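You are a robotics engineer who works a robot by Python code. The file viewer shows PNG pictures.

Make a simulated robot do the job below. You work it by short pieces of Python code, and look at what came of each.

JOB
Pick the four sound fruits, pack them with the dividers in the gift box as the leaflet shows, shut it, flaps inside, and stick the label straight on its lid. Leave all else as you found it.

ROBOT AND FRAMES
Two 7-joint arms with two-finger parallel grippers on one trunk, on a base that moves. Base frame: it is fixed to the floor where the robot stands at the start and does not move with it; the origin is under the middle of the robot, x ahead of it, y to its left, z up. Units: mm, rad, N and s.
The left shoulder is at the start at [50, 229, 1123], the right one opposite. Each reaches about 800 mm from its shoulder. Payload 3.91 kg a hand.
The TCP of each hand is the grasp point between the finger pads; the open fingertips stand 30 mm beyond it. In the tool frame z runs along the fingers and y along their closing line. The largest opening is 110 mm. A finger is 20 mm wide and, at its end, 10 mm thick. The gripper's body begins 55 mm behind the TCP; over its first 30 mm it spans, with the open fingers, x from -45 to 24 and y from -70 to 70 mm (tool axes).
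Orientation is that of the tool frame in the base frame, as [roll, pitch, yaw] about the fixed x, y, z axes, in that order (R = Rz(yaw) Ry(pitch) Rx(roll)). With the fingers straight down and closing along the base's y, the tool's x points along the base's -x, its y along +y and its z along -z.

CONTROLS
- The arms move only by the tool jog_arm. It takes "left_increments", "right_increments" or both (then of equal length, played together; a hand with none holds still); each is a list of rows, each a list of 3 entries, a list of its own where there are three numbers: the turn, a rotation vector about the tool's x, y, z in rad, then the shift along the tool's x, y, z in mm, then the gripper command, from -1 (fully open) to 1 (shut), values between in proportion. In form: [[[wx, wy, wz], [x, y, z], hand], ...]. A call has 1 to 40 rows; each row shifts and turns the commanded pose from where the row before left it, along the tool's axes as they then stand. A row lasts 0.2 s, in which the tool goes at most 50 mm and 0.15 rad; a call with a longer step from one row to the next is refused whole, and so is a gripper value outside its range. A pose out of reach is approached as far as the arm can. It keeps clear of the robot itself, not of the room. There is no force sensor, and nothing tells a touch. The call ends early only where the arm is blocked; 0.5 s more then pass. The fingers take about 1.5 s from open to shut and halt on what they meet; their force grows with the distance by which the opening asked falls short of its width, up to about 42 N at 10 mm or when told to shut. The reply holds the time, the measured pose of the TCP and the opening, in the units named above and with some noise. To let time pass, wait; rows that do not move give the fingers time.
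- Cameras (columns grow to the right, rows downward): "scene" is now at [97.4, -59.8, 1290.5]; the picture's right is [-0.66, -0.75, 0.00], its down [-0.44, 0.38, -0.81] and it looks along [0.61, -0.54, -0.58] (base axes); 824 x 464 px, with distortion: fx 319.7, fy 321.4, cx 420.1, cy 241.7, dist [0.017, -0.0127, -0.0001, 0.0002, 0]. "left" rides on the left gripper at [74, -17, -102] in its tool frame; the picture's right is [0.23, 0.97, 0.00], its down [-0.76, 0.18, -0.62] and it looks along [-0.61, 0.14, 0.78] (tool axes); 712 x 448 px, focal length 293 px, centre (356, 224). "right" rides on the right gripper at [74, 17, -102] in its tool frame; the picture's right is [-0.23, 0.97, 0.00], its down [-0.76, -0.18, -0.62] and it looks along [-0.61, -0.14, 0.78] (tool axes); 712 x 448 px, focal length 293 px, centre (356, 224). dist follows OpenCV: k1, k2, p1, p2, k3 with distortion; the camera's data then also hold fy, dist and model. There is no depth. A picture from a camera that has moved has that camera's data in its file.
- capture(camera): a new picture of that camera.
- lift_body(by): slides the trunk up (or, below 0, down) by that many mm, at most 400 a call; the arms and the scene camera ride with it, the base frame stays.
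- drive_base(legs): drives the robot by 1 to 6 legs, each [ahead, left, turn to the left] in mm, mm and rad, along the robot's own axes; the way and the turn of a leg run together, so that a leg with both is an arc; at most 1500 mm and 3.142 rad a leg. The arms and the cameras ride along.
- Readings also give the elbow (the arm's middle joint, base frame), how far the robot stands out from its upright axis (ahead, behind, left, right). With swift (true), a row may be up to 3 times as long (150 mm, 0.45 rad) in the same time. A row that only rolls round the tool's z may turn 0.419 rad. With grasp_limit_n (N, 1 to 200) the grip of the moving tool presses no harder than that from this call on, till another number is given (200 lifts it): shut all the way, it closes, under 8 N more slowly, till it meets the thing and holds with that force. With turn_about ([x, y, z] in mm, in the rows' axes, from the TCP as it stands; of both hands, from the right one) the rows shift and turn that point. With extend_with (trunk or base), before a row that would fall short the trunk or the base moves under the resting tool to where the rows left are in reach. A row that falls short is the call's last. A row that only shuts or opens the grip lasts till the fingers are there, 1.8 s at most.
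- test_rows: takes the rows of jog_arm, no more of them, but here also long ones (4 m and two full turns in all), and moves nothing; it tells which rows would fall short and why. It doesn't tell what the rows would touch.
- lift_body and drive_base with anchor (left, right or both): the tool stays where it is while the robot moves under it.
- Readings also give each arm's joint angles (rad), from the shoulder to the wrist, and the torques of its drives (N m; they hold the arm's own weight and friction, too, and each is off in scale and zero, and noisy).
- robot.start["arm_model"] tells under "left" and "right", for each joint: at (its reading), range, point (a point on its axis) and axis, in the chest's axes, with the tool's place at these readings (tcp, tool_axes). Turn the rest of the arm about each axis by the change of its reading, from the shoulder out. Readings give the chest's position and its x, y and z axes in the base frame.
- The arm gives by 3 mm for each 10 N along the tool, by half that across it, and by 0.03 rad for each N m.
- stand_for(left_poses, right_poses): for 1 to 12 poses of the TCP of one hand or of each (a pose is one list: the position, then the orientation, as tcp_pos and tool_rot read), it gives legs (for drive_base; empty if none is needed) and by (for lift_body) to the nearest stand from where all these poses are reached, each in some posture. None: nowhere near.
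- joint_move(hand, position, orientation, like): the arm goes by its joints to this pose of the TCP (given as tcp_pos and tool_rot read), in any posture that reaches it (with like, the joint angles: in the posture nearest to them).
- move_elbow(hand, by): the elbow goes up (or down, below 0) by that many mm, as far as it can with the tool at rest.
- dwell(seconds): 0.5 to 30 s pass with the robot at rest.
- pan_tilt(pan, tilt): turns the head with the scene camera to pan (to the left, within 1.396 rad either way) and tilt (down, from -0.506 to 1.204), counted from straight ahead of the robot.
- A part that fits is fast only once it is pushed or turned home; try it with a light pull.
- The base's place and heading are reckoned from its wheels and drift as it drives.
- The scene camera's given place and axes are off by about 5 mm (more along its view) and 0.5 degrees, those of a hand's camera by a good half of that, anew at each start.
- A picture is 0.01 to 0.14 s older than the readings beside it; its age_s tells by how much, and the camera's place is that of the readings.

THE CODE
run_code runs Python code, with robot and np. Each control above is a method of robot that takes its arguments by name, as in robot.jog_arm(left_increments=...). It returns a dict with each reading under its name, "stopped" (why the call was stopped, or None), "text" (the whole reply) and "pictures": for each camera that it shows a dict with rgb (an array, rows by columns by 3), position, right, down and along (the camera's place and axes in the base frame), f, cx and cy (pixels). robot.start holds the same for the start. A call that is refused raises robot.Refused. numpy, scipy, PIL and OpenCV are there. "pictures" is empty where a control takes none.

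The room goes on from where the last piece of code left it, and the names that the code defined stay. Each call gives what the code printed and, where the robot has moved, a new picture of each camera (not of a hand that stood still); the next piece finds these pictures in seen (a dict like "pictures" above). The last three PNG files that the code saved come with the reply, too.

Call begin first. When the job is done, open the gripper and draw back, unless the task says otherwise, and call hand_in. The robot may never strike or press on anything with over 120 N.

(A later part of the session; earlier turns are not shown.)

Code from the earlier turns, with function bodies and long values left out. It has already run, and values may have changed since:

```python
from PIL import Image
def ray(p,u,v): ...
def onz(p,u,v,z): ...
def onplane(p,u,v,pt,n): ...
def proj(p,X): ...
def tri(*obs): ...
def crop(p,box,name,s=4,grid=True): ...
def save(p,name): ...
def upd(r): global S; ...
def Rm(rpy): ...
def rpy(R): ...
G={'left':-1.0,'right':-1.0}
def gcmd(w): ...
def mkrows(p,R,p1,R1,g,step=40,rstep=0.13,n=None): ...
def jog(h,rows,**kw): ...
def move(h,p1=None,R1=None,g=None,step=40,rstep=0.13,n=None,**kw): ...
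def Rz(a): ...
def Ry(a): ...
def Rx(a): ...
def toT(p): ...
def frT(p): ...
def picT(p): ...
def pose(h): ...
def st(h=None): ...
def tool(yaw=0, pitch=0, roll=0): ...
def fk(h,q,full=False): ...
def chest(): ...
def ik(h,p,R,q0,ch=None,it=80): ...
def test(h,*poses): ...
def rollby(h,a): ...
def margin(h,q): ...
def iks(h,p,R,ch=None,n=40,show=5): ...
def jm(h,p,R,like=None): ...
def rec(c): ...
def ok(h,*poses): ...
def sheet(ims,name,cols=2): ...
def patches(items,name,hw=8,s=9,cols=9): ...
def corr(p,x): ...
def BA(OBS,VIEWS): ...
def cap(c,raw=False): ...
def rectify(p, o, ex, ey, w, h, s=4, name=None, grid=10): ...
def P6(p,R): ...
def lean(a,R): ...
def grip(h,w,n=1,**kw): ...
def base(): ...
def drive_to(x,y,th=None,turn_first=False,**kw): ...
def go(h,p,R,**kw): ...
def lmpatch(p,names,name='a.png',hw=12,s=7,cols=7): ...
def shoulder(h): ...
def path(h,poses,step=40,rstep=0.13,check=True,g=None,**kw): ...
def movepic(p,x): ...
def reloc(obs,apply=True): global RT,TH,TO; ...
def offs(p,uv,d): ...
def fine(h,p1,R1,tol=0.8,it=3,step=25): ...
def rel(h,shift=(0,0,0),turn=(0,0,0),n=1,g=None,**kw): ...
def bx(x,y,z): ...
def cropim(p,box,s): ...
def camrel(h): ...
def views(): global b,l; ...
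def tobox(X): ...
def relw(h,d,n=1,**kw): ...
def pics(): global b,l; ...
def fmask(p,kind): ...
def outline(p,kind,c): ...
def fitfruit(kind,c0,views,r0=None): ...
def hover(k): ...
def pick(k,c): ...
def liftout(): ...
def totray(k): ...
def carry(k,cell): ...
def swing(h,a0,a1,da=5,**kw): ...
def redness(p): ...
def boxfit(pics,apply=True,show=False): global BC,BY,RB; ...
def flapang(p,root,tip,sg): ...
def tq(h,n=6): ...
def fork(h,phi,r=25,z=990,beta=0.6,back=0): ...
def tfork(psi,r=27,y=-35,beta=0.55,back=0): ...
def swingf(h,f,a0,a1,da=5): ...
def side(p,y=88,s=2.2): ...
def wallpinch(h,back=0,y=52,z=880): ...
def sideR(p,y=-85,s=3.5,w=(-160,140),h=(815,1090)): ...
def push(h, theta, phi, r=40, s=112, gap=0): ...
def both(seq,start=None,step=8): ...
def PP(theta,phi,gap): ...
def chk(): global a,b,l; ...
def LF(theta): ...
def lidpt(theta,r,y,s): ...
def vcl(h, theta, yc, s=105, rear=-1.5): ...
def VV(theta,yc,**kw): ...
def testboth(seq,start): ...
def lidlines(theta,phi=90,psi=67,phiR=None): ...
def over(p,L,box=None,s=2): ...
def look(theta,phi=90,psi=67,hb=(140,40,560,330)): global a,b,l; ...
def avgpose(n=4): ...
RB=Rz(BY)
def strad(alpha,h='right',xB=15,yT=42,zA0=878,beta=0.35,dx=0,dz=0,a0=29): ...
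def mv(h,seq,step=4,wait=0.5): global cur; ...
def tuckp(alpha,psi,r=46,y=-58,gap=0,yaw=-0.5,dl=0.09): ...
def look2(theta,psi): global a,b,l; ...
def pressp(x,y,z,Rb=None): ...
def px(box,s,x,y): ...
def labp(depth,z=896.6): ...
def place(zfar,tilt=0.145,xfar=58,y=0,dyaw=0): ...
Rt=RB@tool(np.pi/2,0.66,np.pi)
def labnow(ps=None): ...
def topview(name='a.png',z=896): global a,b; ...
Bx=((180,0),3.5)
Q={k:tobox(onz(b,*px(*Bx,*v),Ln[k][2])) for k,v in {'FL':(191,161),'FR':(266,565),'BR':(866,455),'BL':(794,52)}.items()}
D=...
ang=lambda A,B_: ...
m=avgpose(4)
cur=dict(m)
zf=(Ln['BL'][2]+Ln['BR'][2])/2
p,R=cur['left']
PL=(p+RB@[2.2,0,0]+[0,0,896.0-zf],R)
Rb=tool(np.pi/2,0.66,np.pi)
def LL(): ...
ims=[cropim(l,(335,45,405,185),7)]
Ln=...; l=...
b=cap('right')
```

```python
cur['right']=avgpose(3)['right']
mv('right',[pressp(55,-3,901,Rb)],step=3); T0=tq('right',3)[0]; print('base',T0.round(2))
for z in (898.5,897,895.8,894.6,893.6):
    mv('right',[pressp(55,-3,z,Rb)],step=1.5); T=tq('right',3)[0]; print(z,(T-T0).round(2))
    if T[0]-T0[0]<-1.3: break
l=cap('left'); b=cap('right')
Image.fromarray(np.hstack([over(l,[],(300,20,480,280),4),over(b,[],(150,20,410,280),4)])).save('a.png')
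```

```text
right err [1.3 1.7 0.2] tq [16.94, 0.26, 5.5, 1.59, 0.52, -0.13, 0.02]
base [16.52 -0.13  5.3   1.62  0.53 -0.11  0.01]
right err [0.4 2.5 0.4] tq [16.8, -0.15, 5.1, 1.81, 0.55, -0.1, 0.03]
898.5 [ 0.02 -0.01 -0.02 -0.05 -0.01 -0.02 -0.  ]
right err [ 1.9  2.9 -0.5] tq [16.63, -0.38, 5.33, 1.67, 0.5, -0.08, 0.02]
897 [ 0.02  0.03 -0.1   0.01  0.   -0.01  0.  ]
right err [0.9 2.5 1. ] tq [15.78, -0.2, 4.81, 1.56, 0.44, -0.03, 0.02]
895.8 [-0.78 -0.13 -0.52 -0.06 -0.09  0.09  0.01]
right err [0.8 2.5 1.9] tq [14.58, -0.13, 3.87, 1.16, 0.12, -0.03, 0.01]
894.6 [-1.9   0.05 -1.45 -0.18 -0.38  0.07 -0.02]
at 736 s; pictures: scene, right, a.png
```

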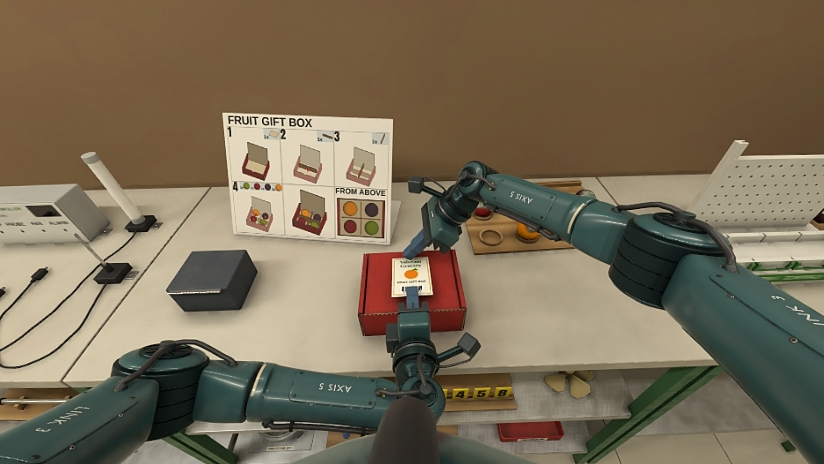

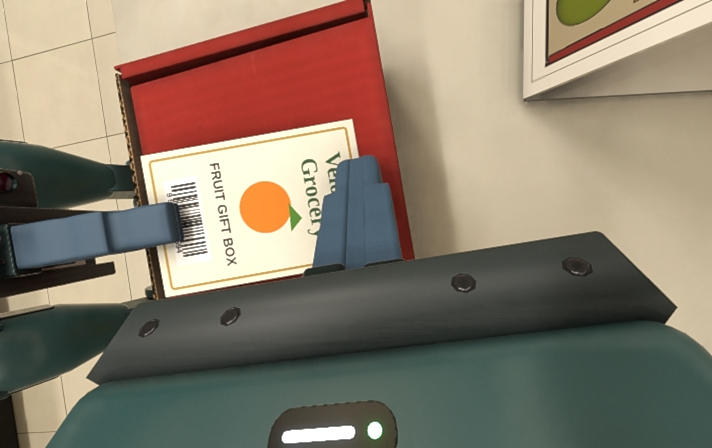

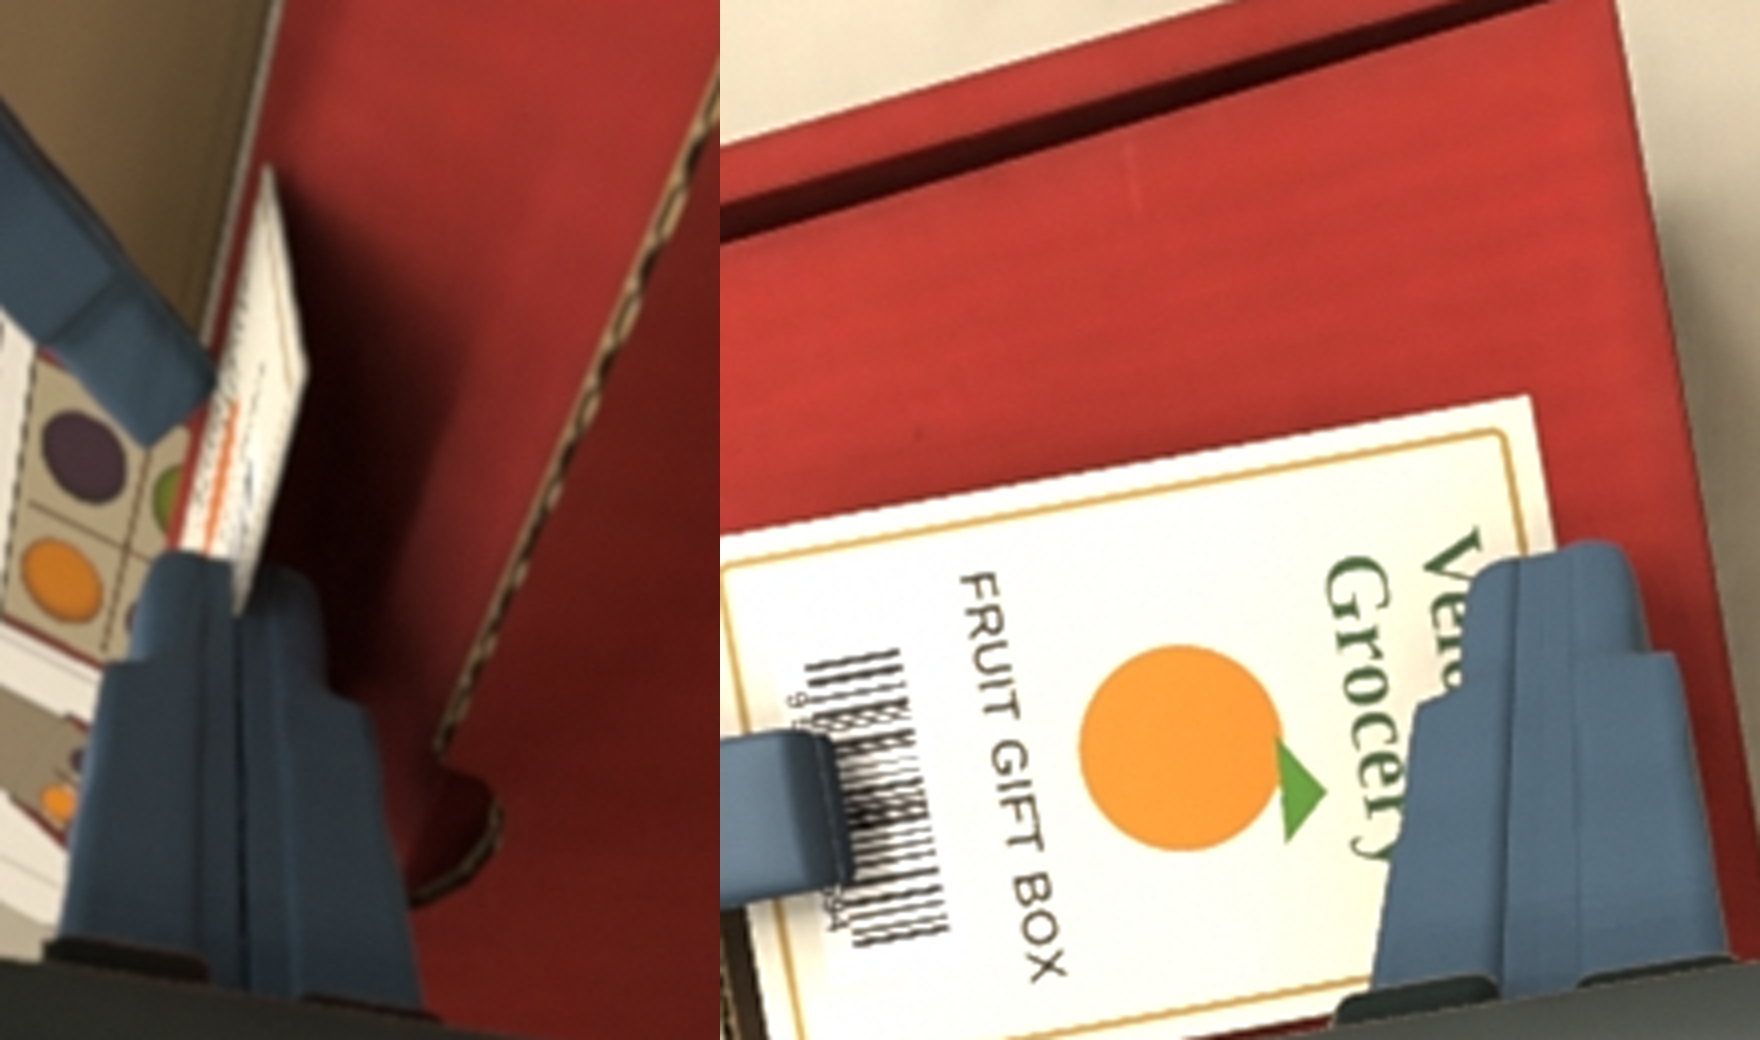

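```python
p,R=cur['left']
mv('left',[(p+[0,0,1.5],R)],step=1.5)
print(grip('left',5)); upd(robot.dwell(seconds=0.5))
l0=cap('left')
p,R=cur['left']
mv('left',[(p+RB@[-8,0,0.3],R)],step=1.5); l1=cap('left'); b1=cap('right')
mv('left',[(p+RB@[-22,0,1],R)],step=1.5); l2=cap('left'); b2=cap('right')
sheet([cropim(x,(320,40,440,230),4) for x in(l0,l1,l2)],'a.png',3)
sheet([cropim(x,(100,0,430,300),2.5) for x in(b1,b2)],'b.png',2)
```

```text
left err [-0.1  0.1  0.6] tq [10.46, -2.82, 4.34, 4.81, -1.26, -0.2, 0.29]
4.3
left err [1.3 0.7 0.9] tq [9.06, -2.48, 3.76, 4.34, -0.7, -0.1, 0.31]
left err [-0.4 -0.   1.4] tq [8.8, -2.51, 3.72, 4.11, -0.66, -0.06, 0.31]
at 743 s; pictures: scene, left, a.png, b.png
```

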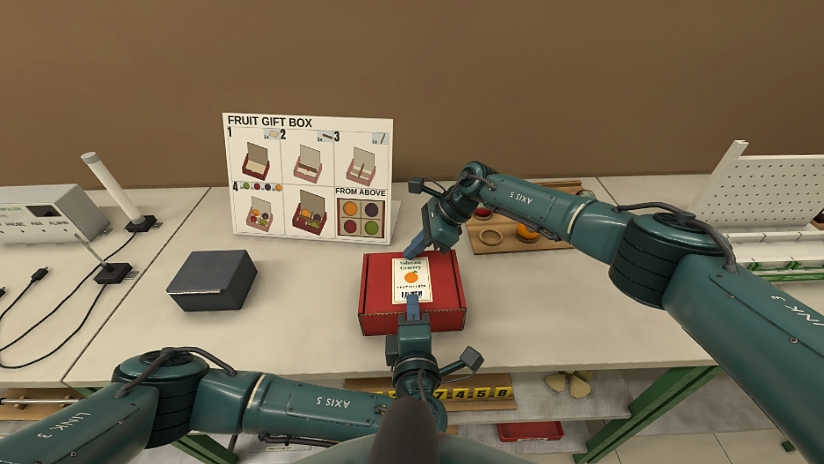

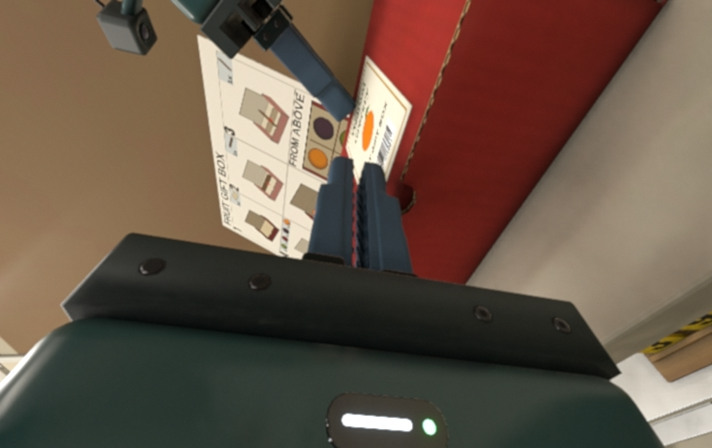

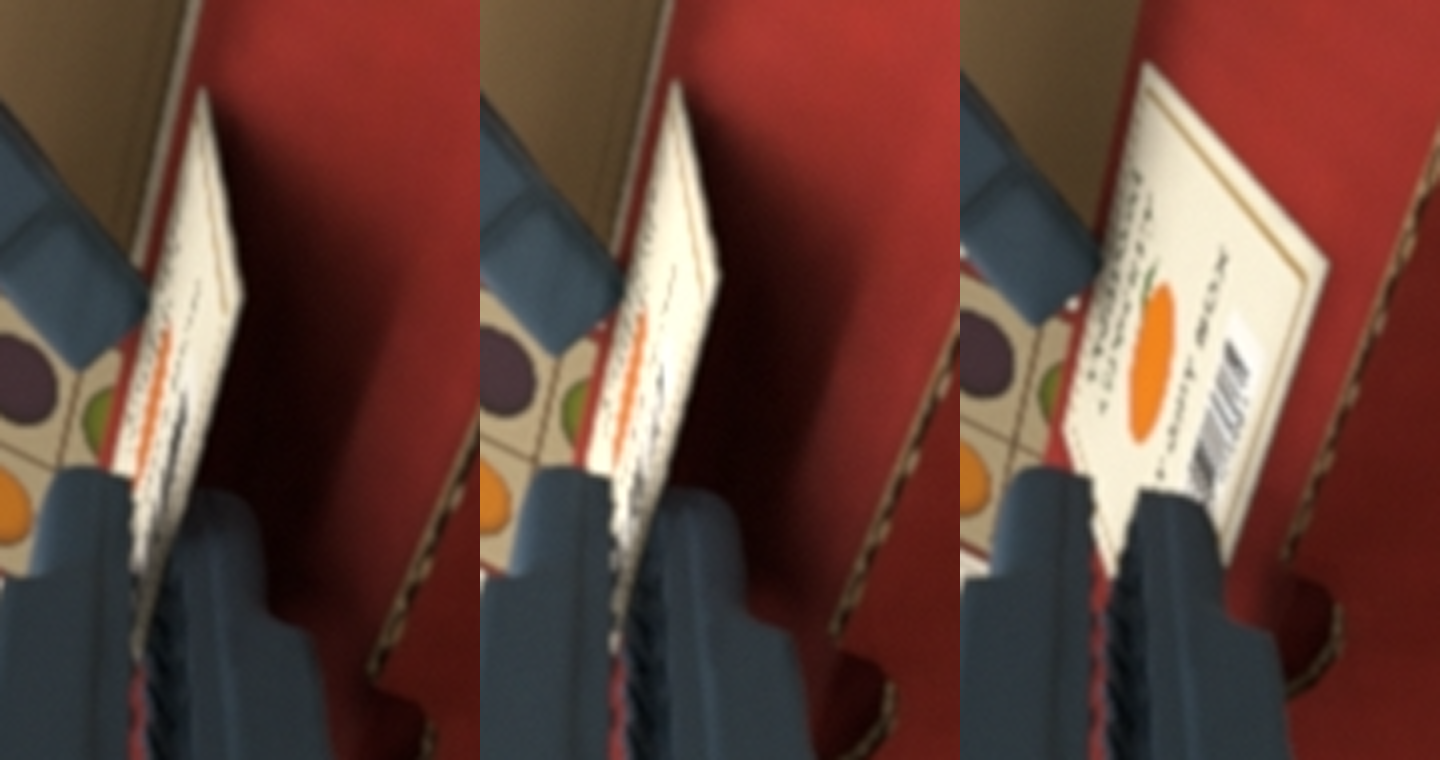

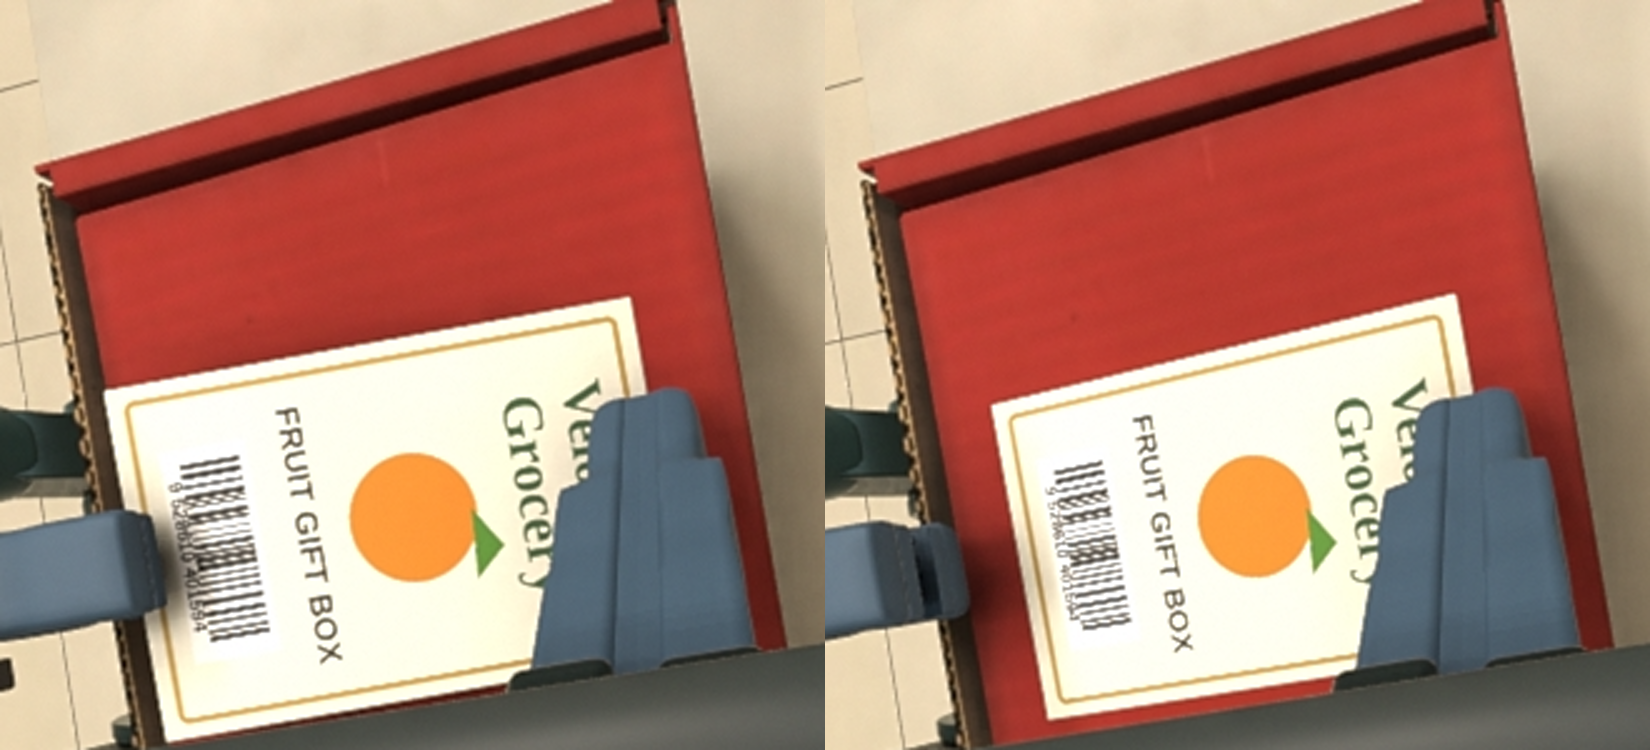

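```python
p,R=cur['left']
mv('left',[(p+RB@[-30,0,12],R),(p+RB@[-50,60,50],RB@tool(-0.3,np.pi/2-0.25,1.5*np.pi))],step=12)
mv('right',[pressp(55,-3,905,Rb),pressp(50,-10,950,Rb)],step=8)
grip('right',100)
mv('right',[(bx(0,-75,1020),Rt)],step=20); upd(robot.dwell(seconds=0.5))
b=cap('right')
def toplid(p,name): return rectify(p,bx(0,0,894.5),-RB[:,1],RB[:,0],(-110,110),(-90,90),5,name,grid=10)
_=toplid(b,'a.png')
```

```text
left err [ 0.4 -0.8  3.3] tq [7.44, -0.43, 3.66, 4.4, -0.64, -0.09, 0.3]
right err [ 0.5  1.4 -0.2] tq [16.0, -0.24, 6.08, 1.42, 0.53, -0.19, 0.0]
right err [ 1.6  0.3 -0.9] tq [14.38, 0.36, 7.42, 0.91, 0.49, -0.25, -0.02]
at 753 s; pictures: scene, right, left, a.png
```

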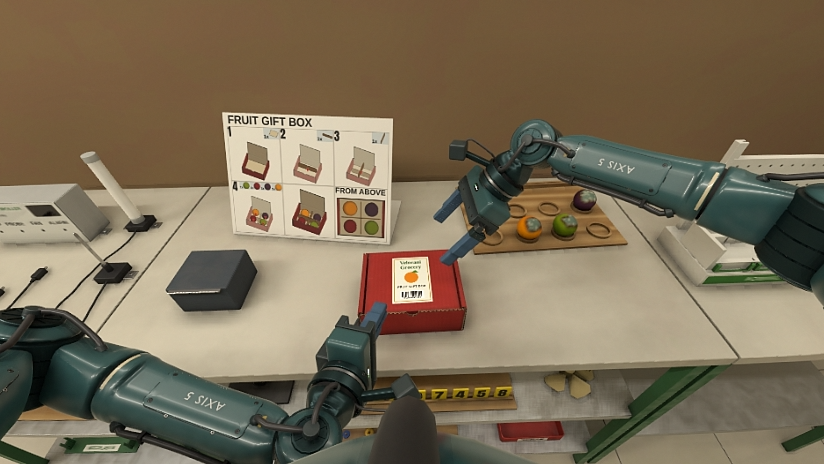

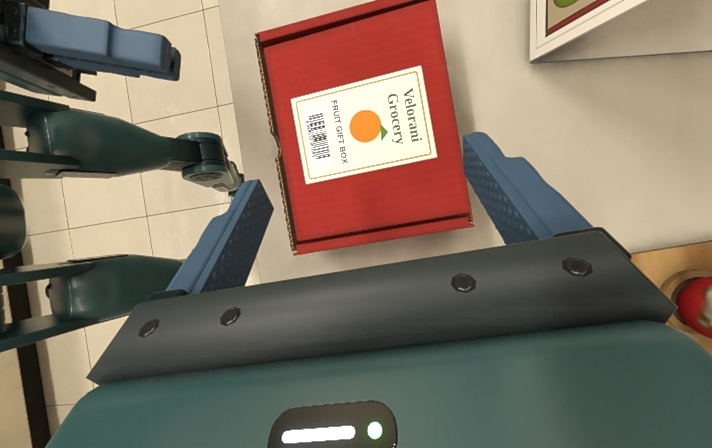

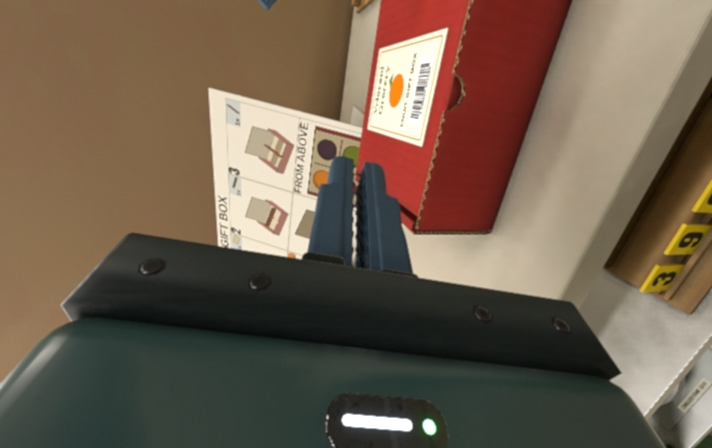

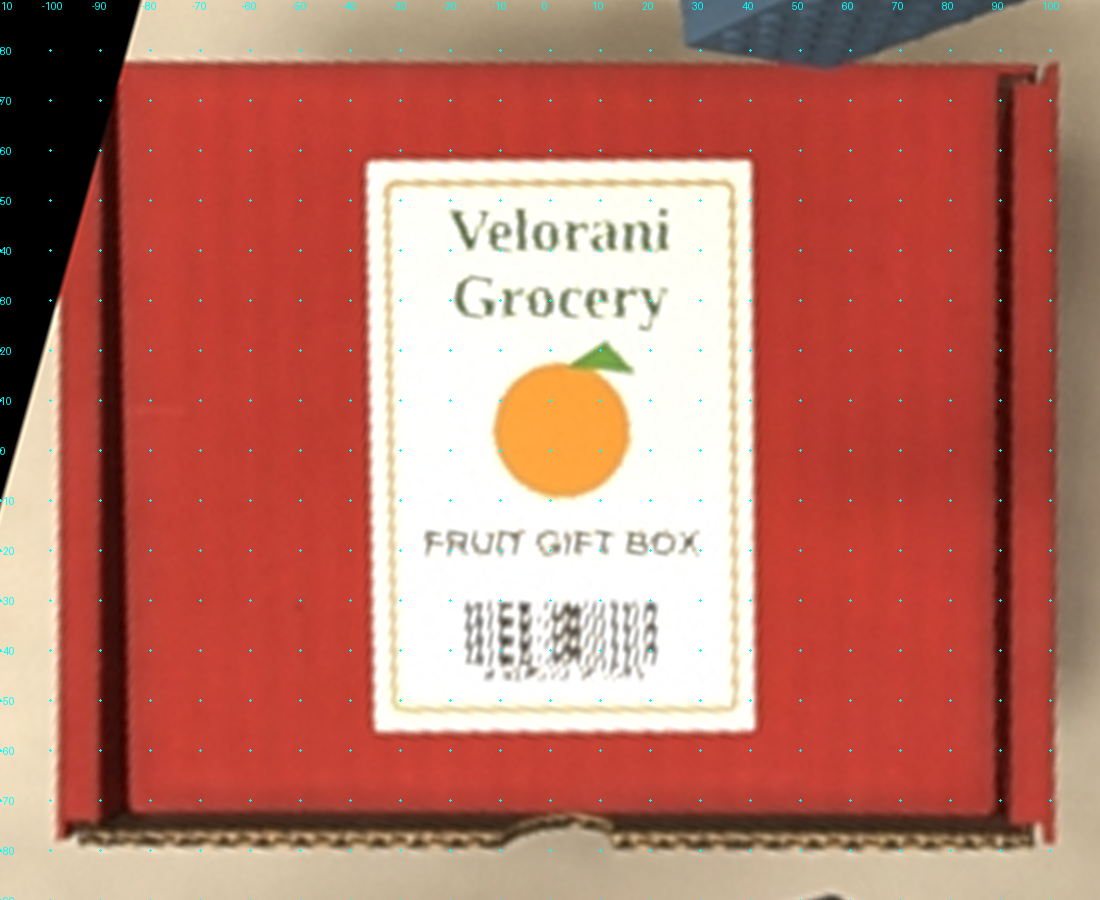

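```python
grip('right',0)
def dab(x,y,F=10,Rb=Rb):
    zc=894.3+x*0.018
    mv('right',[pressp(x,y,zc+12,Rb)],step=15); T0=tq('right',2)[0]
    lev=(bx(x,y,0)-shoulder('right'))[0]/1000
    mv('right',[pressp(x,y,zc-1.5,Rb)],step=3)
    for k in range(6):
        T=tq('right',1)[0]; f=(T0[0]-T[0])/lev; print('  ',x,y,round(zc-1.5-1.5*k,1),'F~',round(f,1))
        if f>F-1.2 or k==5: break
        p,R=cur['right']; jog('right',mkrows(p,R,p-[0,0,1.5],R,G['right'],n=1)); cur['right']=(p-[0,0,1.5],R)
    upd(robot.dwell(seconds=1.5))
    mv('right',[pressp(x,y,zc+12,Rb)],step=4)
print(shoulder('right'))
mv('right',[pressp(1,-2,940,Rb)],step=20)
cur['right']=avgpose(2)['right']
dab(1,-2,12)
a=cap('scene'); boxfit([a],apply=False)
```

```text
[ 146.056  -73.352 1238.7  ]
right err [0.7 1.7 0.1] tq [15.37, 0.74, 6.89, 1.53, 0.43, -0.28, 0.01]
right err [ 0.2  1.1 -1. ] tq [15.53, 0.71, 6.86, 1.69, 0.45, -0.27, 0.01]
right err [0.  0.2 0.4] tq [13.22, 0.44, 5.27, 0.88, 0.03, -0.2, 0.01]
   1 -2 892.8 F~ 3.8
   1 -2 891.3 F~ 6.6
   1 -2 889.8 F~ 7.4
   1 -2 888.3 F~ 10.2
   1 -2 886.8 F~ 11.8
right err [ 0.4  0.  -1.6] tq [14.91, 0.38, 6.8, 1.44, 0.43, -0.27, 0.01]
box [644.6 138.8] -0.0138 n [12 14 10] res 0.19
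at 769 s; pictures: scene, right
```

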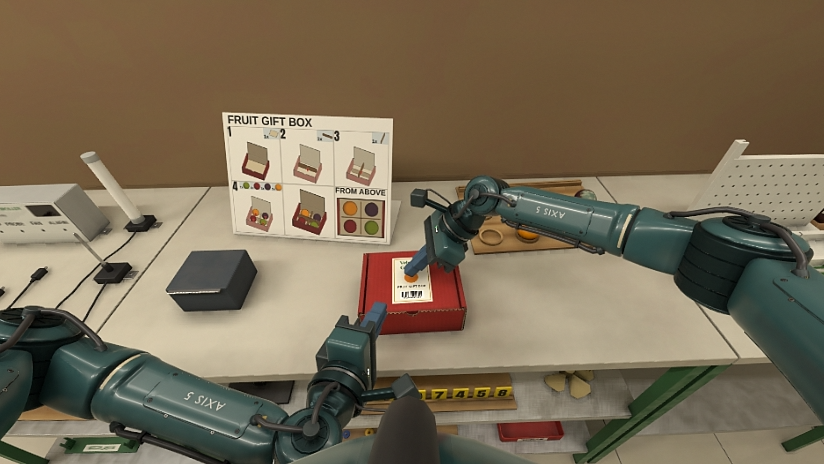

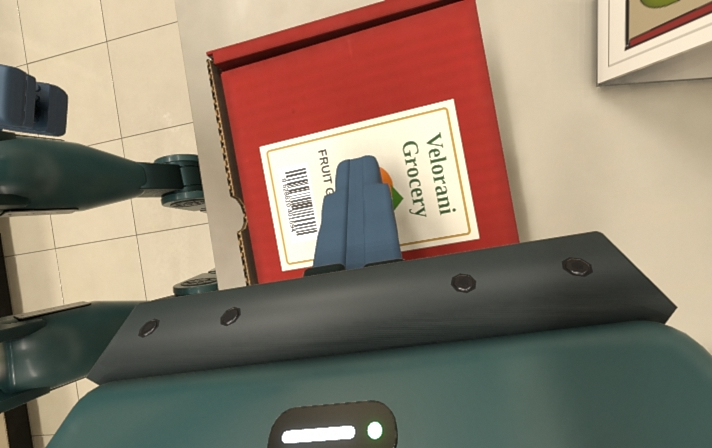

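```python
path('left',[([540,300,1000],tool(-0.4,1.2,1.3*np.pi)),([580,400,1030],tool(-0.5,1.1,np.pi))],step=25)
for x,y in((43,-28),(43,24),(-41,24),(-41,-28)): dab(x,y,10)
a=cap('scene'); boxfit([a],apply=False)
```

```text
right err [ 1.  -0.5 -1. ] tq [15.88, 0.69, 6.01, 1.76, 0.5, -0.19, 0.0]
right err [-0.6 -1.  -0. ] tq [13.91, 0.28, 4.27, 1.08, 0.1, -0.12, 0.02]
   43 -28 893.6 F~ 4.4
   43 -28 892.1 F~ 5.9
   43 -28 890.6 F~ 7.7
   43 -28 889.1 F~ 10.0
right err [ 0.8  0.2 -1.2] tq [16.01, 0.03, 6.15, 1.64, 0.52, -0.1, 0.02]
right err [1.4 0.5 0.1] tq [15.86, 0.26, 5.71, 1.53, 0.5, -0.17, -0.01]
right err [ 0.3 -1.4  2.2] tq [14.45, -0.05, 4.45, 1.24, 0.19, -0.15, -0.01]
   43 24 893.6 F~ 3.4
   43 24 892.1 F~ 5.7
   43 24 890.6 F~ 6.9
   43 24 889.1 F~ 8.8
   43 24 887.6 F~ 11.2
right err [ 0.6 -0.3  0.2] tq [15.89, -0.04, 5.64, 1.63, 0.52, -0.2, 0.01]
right err [ 0.8 -1.6 -0.9] tq [14.1, -0.31, 7.21, 1.58, 0.37, -0.29, -0.04]
right err [ 0.1 -1.6  1.8] tq [12.76, 1.04, 5.56, 1.24, 0.08, -0.04, 0.0]
   -41 24 892.1 F~ 3.4
   -41 24 890.6 F~ 5.2
   -41 24 889.1 F~ 5.2
   -41 24 887.6 F~ 9.6
right err [ 1.4 -0.9 -1.6] tq [13.83, -0.23, 7.14, 1.51, 0.35, -0.37, -0.02]
right err [ 0.1  0.3 -2.4] tq [14.41, 0.21, 7.14, 1.54, 0.36, -0.33, 0.04]
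right err [ 0.2 -0.8  0.2] tq [11.04, 1.66, 4.81, 1.27, 0.06, 0.4, 0.04]
   -41 -28 892.1 F~ 5.8
   -41 -28 890.6 F~ 7.5
   -41 -28 889.1 F~ 8.2
   -41 -28 887.6 F~ 10.7
right err [ 2.  -0.5 -2.2] tq [13.84, 0.96, 7.11, 1.83, 0.39, -0.32, 0.01]
box [644.6 138.8] -0.0126 n [14 14  4] res 0.18
at 817 s; pictures: scene, right, left
```

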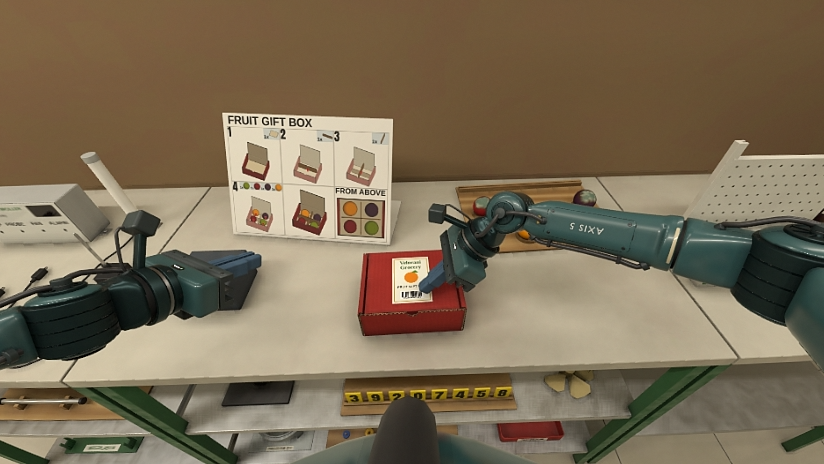

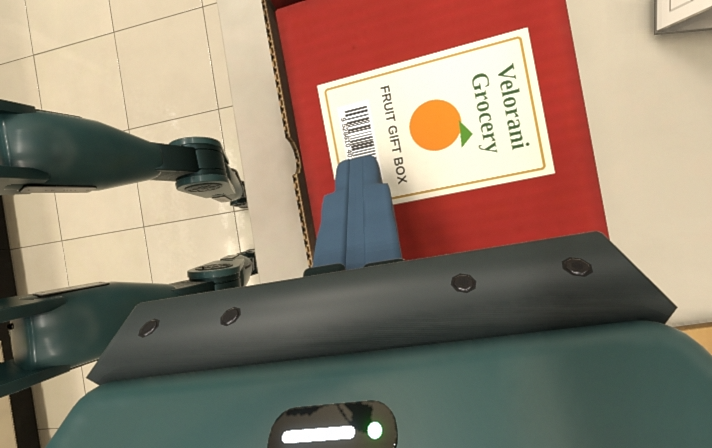

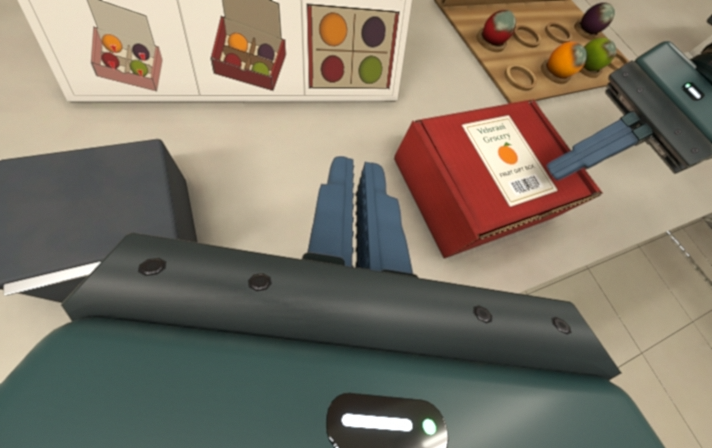

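```python
import io,contextlib
with contextlib.redirect_stdout(io.StringIO()) as buf:
    for x,y in((-41,-2),(1,-28),(43,-2),(1,24)): dab(x,y,10)
print([s for s in buf.getvalue().split('\n') if 'F~' in s])
mv('right',[pressp(1,-2,906,Rb)],step=15); b0=cap('right'); a=cap('scene'); boxfit([a],apply=False)
mv('right',[pressp(1,-2,892.5,Rb)],step=3)
mv('right',[pressp(-5,-2,892.4,Rb)],step=1)
mv('right',[pressp(-5,-2,906,Rb),pressp(1,-2,906,Rb)],step=4); b1=cap('right'); a=cap('scene'); boxfit([a],apply=False)
sheet([toplid(b0,None)[:, :800],toplid(b1,None)[:, :800]],'a.png',2)
```

```text
['   -41 -2 892.1 F~ 3.4', '   -41 -2 890.6 F~ 6.9', '   -41 -2 889.1 F~ 7.0', '   -41 -2 887.6 F~ 8.8', '   1 -28 892.8 F~ 5.1', '   1 -28 891.3 F~ 6.9', '   1 -28 889.8 F~ 8.6', '   1 -28 888.3 F~ 9.4', '   43 -2 893.6 F~ 5.5', '   43 -2 892.1 F~ 7.3', '   43 -2 890.6 F~ 8.3', '   43 -2 889.1 F~ 11.6', '   1 24 892.8 F~ 4.5', '   1 24 891.3 F~ 7.3', '   1 24 889.8 F~ 8.2', '   1 24 888.3 F~ 11.7']
right err [-0.  -0.3 -2. ] tq [15.56, -0.17, 6.6, 1.43, 0.42, -0.27, -0.02]
box [644.6 139.1] -0.0104 n [14 14  9] res 0.2
right err [ 0.6 -1.2  1.2] tq [13.08, 1.28, 4.92, 0.66, -0.15, 0.01, -0.02]
right err [ 2.3 -1.   1.8] tq [11.13, 0.4, 3.62, 1.78, 0.16, 0.81, 0.04]
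right err [-0.4 -1.9 -1.2] tq [15.07, 0.75, 6.87, 1.69, 0.45, -0.27, 0.03]
box [644.5 138.9] -0.0116 n [14 14  9] res 0.15
at 868 s; pictures: scene, right, a.png
```

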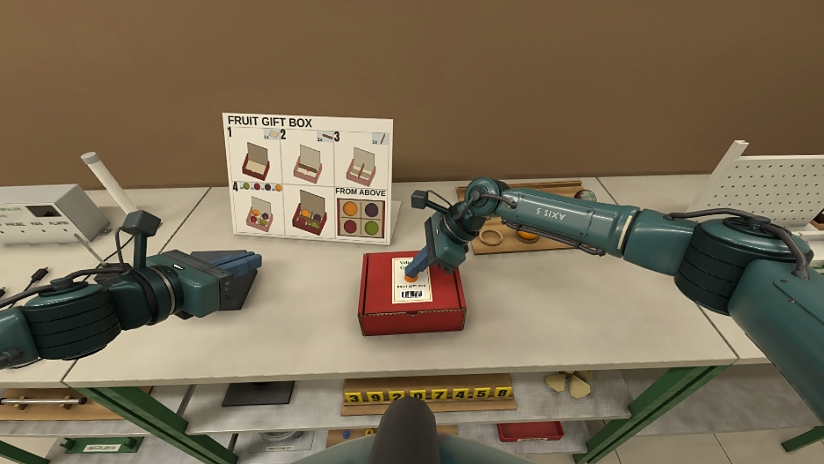

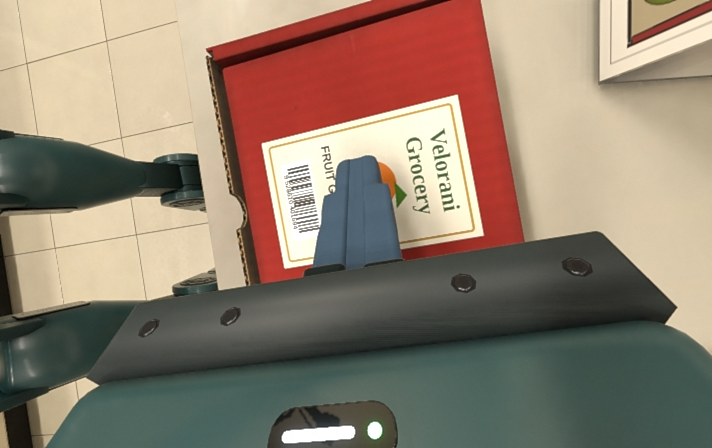

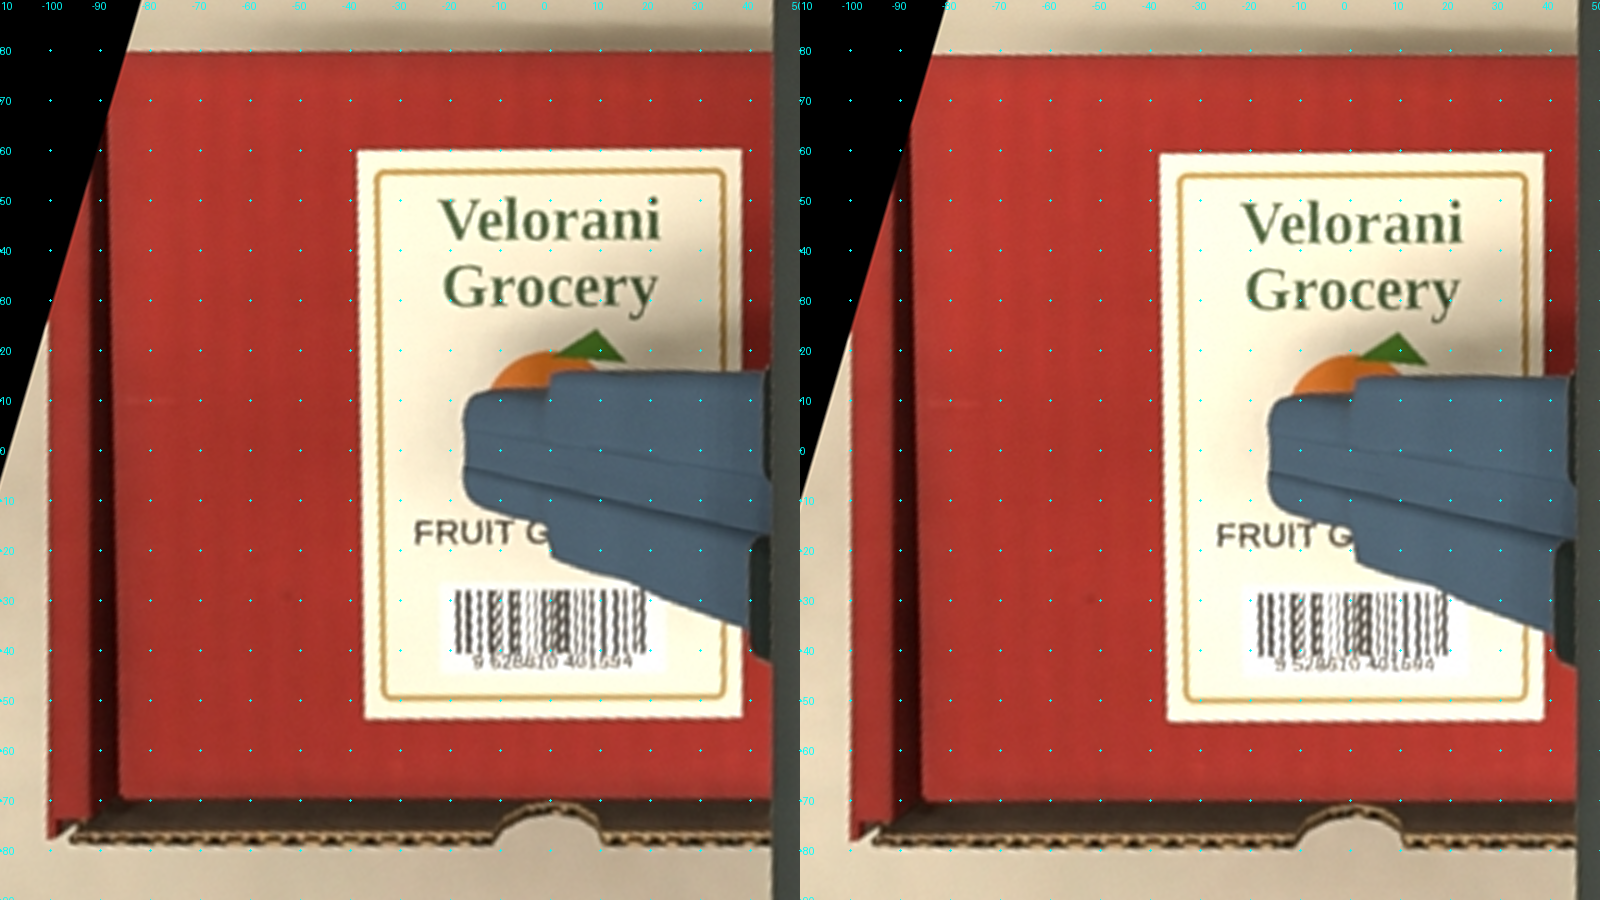

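```python
mv('right',[pressp(0,-20,950,Rb),(bx(0,-75,1020),Rt)],step=15)
upd(robot.jog_arm(left_increments=[[[0,0,0],[0,0,0],-1]],right_increments=[[[0,0,0],[0,0,0],-1]],grasp_limit_n=200)); G['left']=G['right']=-1.
upd(robot.dwell(seconds=0.5)); b=cap('right'); _=toplid(b,'a.png')
path('right',[(bx(-60,-240,1060),RB@tool(1.0,0.8,np.pi))],step=25)
path('left',[([560,470,1070],tool(-0.6,1.0,np.pi))],step=25)
a0=cap('scene'); upd(robot.dwell(seconds=20)); a=cap('scene'); boxfit([a],apply=False); st()
sheet([cropim(a0,(345,235,485,345),6),cropim(a,(345,235,485,345),6)],'b.png')
```

```text
right err [-0.5 -1.9 -2.4] tq [15.02, 0.41, 7.51, 1.02, 0.49, -0.25, 0.01]
path err left [-2.297 -1.626 -3.3  ] 0.003
box [644.3 139.3] -0.0103 n [14 14 14] res 0.18
left [ 558.   468.4 1066.3] z [ 0.697 -0.473 -0.539] y [-0.562 -0.827 -0.001] w 109.6 q [ 0.08  1.9  -0.57  2.2   0.65  0.01 -2.23] el [ 206.  681. 1336.]
right [ 581.1  -98.6 1058.3] z [ 0.392  0.602 -0.695] y [ 0.837 -0.547 -0.001] w 109.9 q [ 1.34  1.23 -1.46  1.89 -1.27  0.77 -0.59] el [ 248. -364. 1220.]
t 898.3 base [112.5 154.3] -0.063 chest [ 110.  160. 1243.] stopped None
at 898 s; pictures: scene, right, left, a.png, b.png
```

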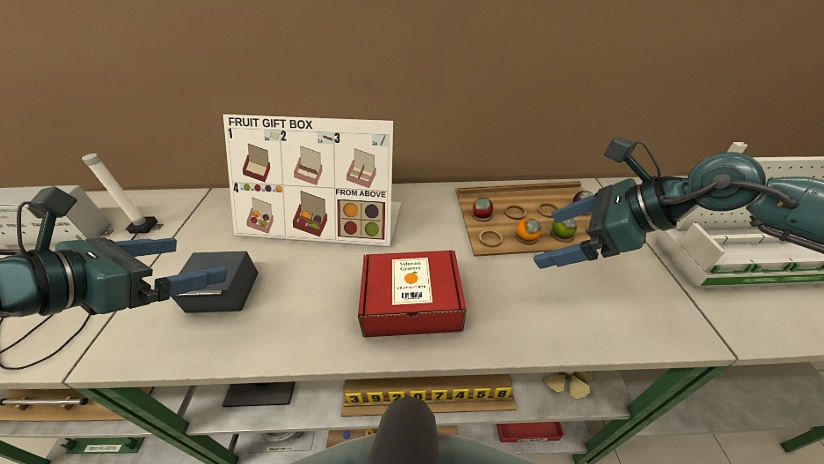

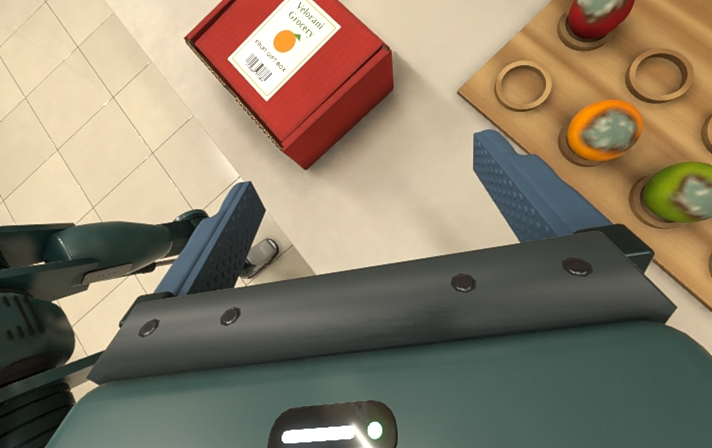

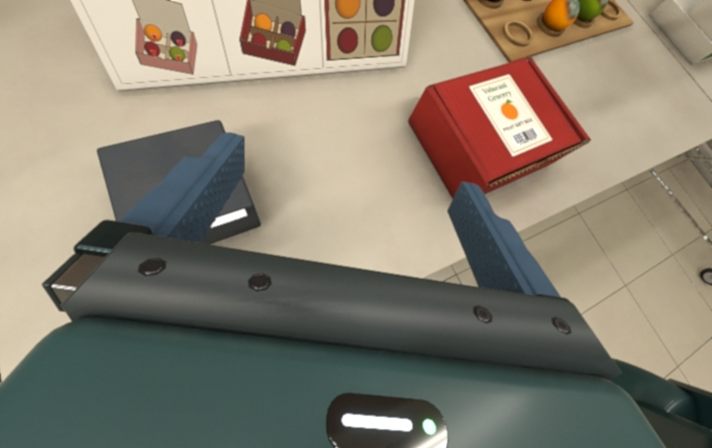

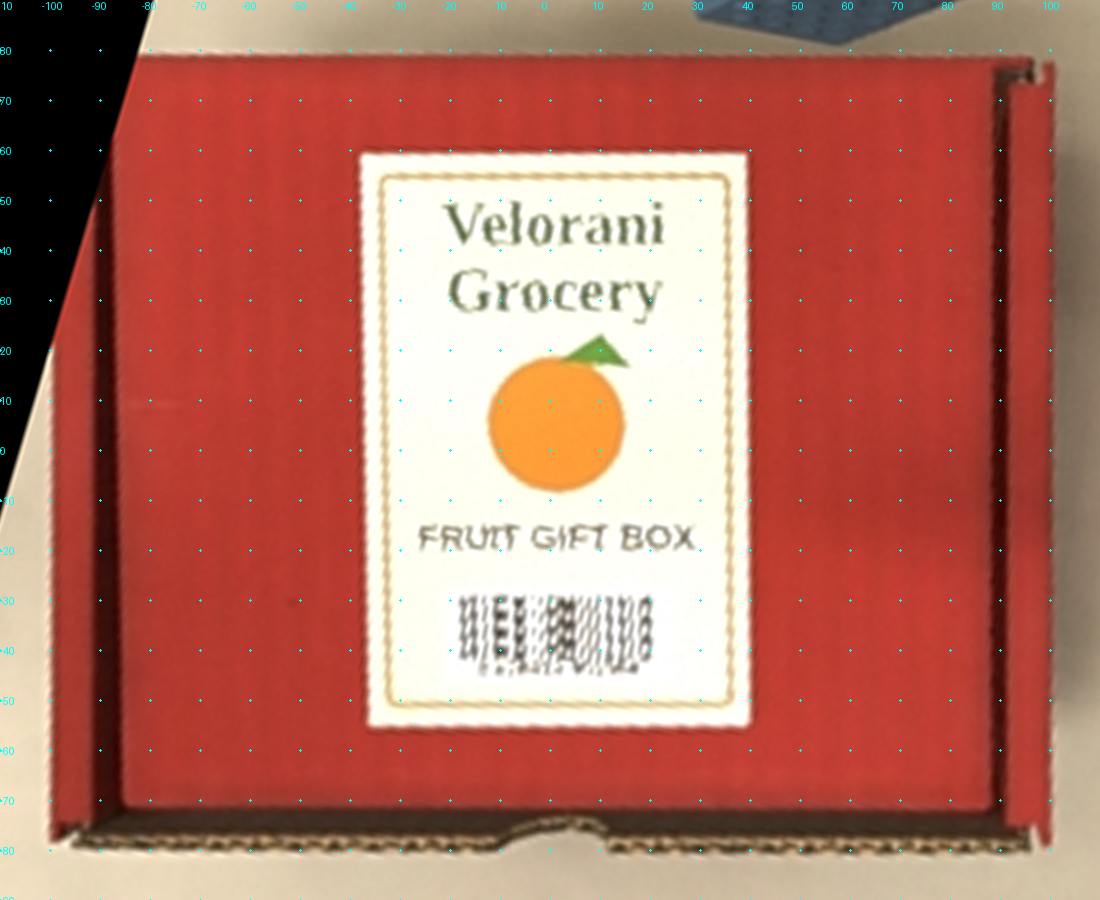

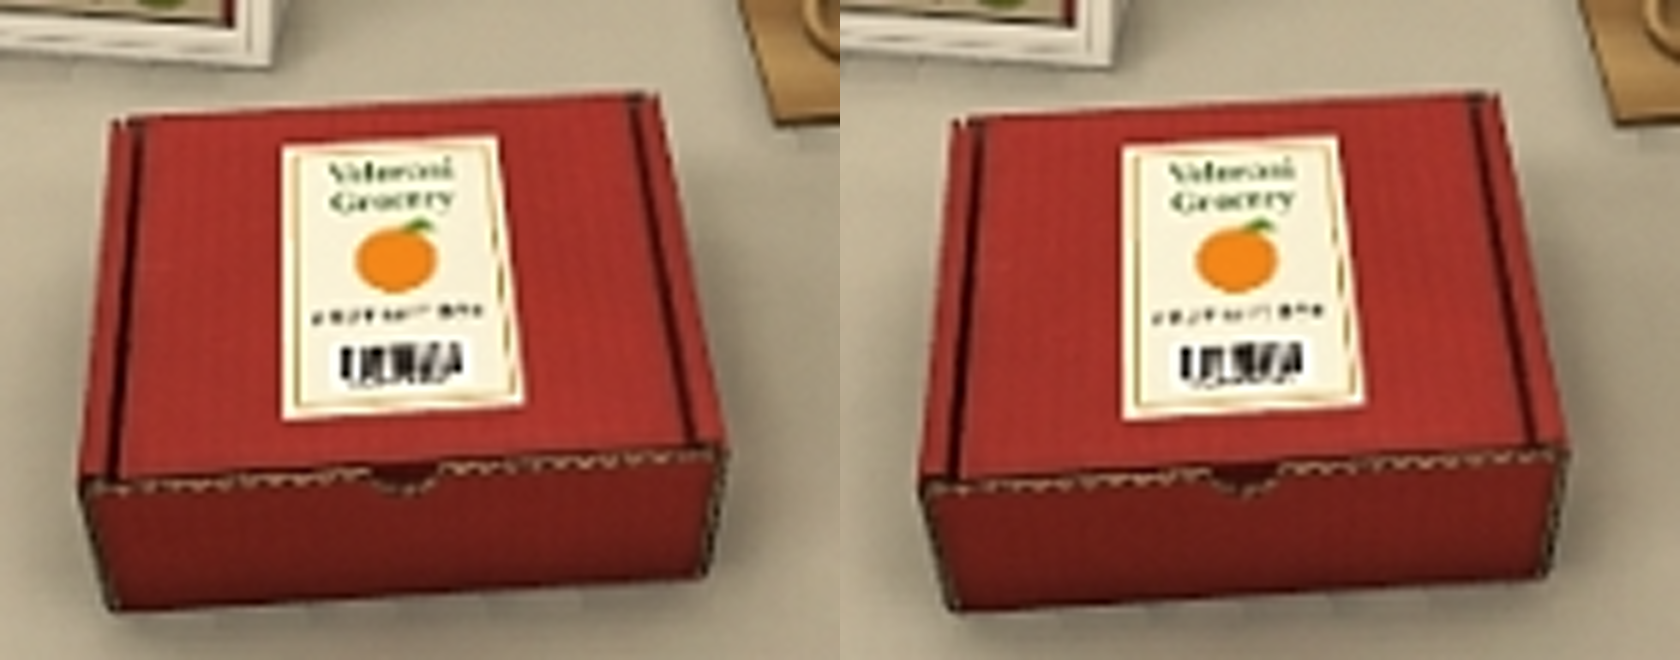

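Request:
hand_in()

```text
Handed in.
```

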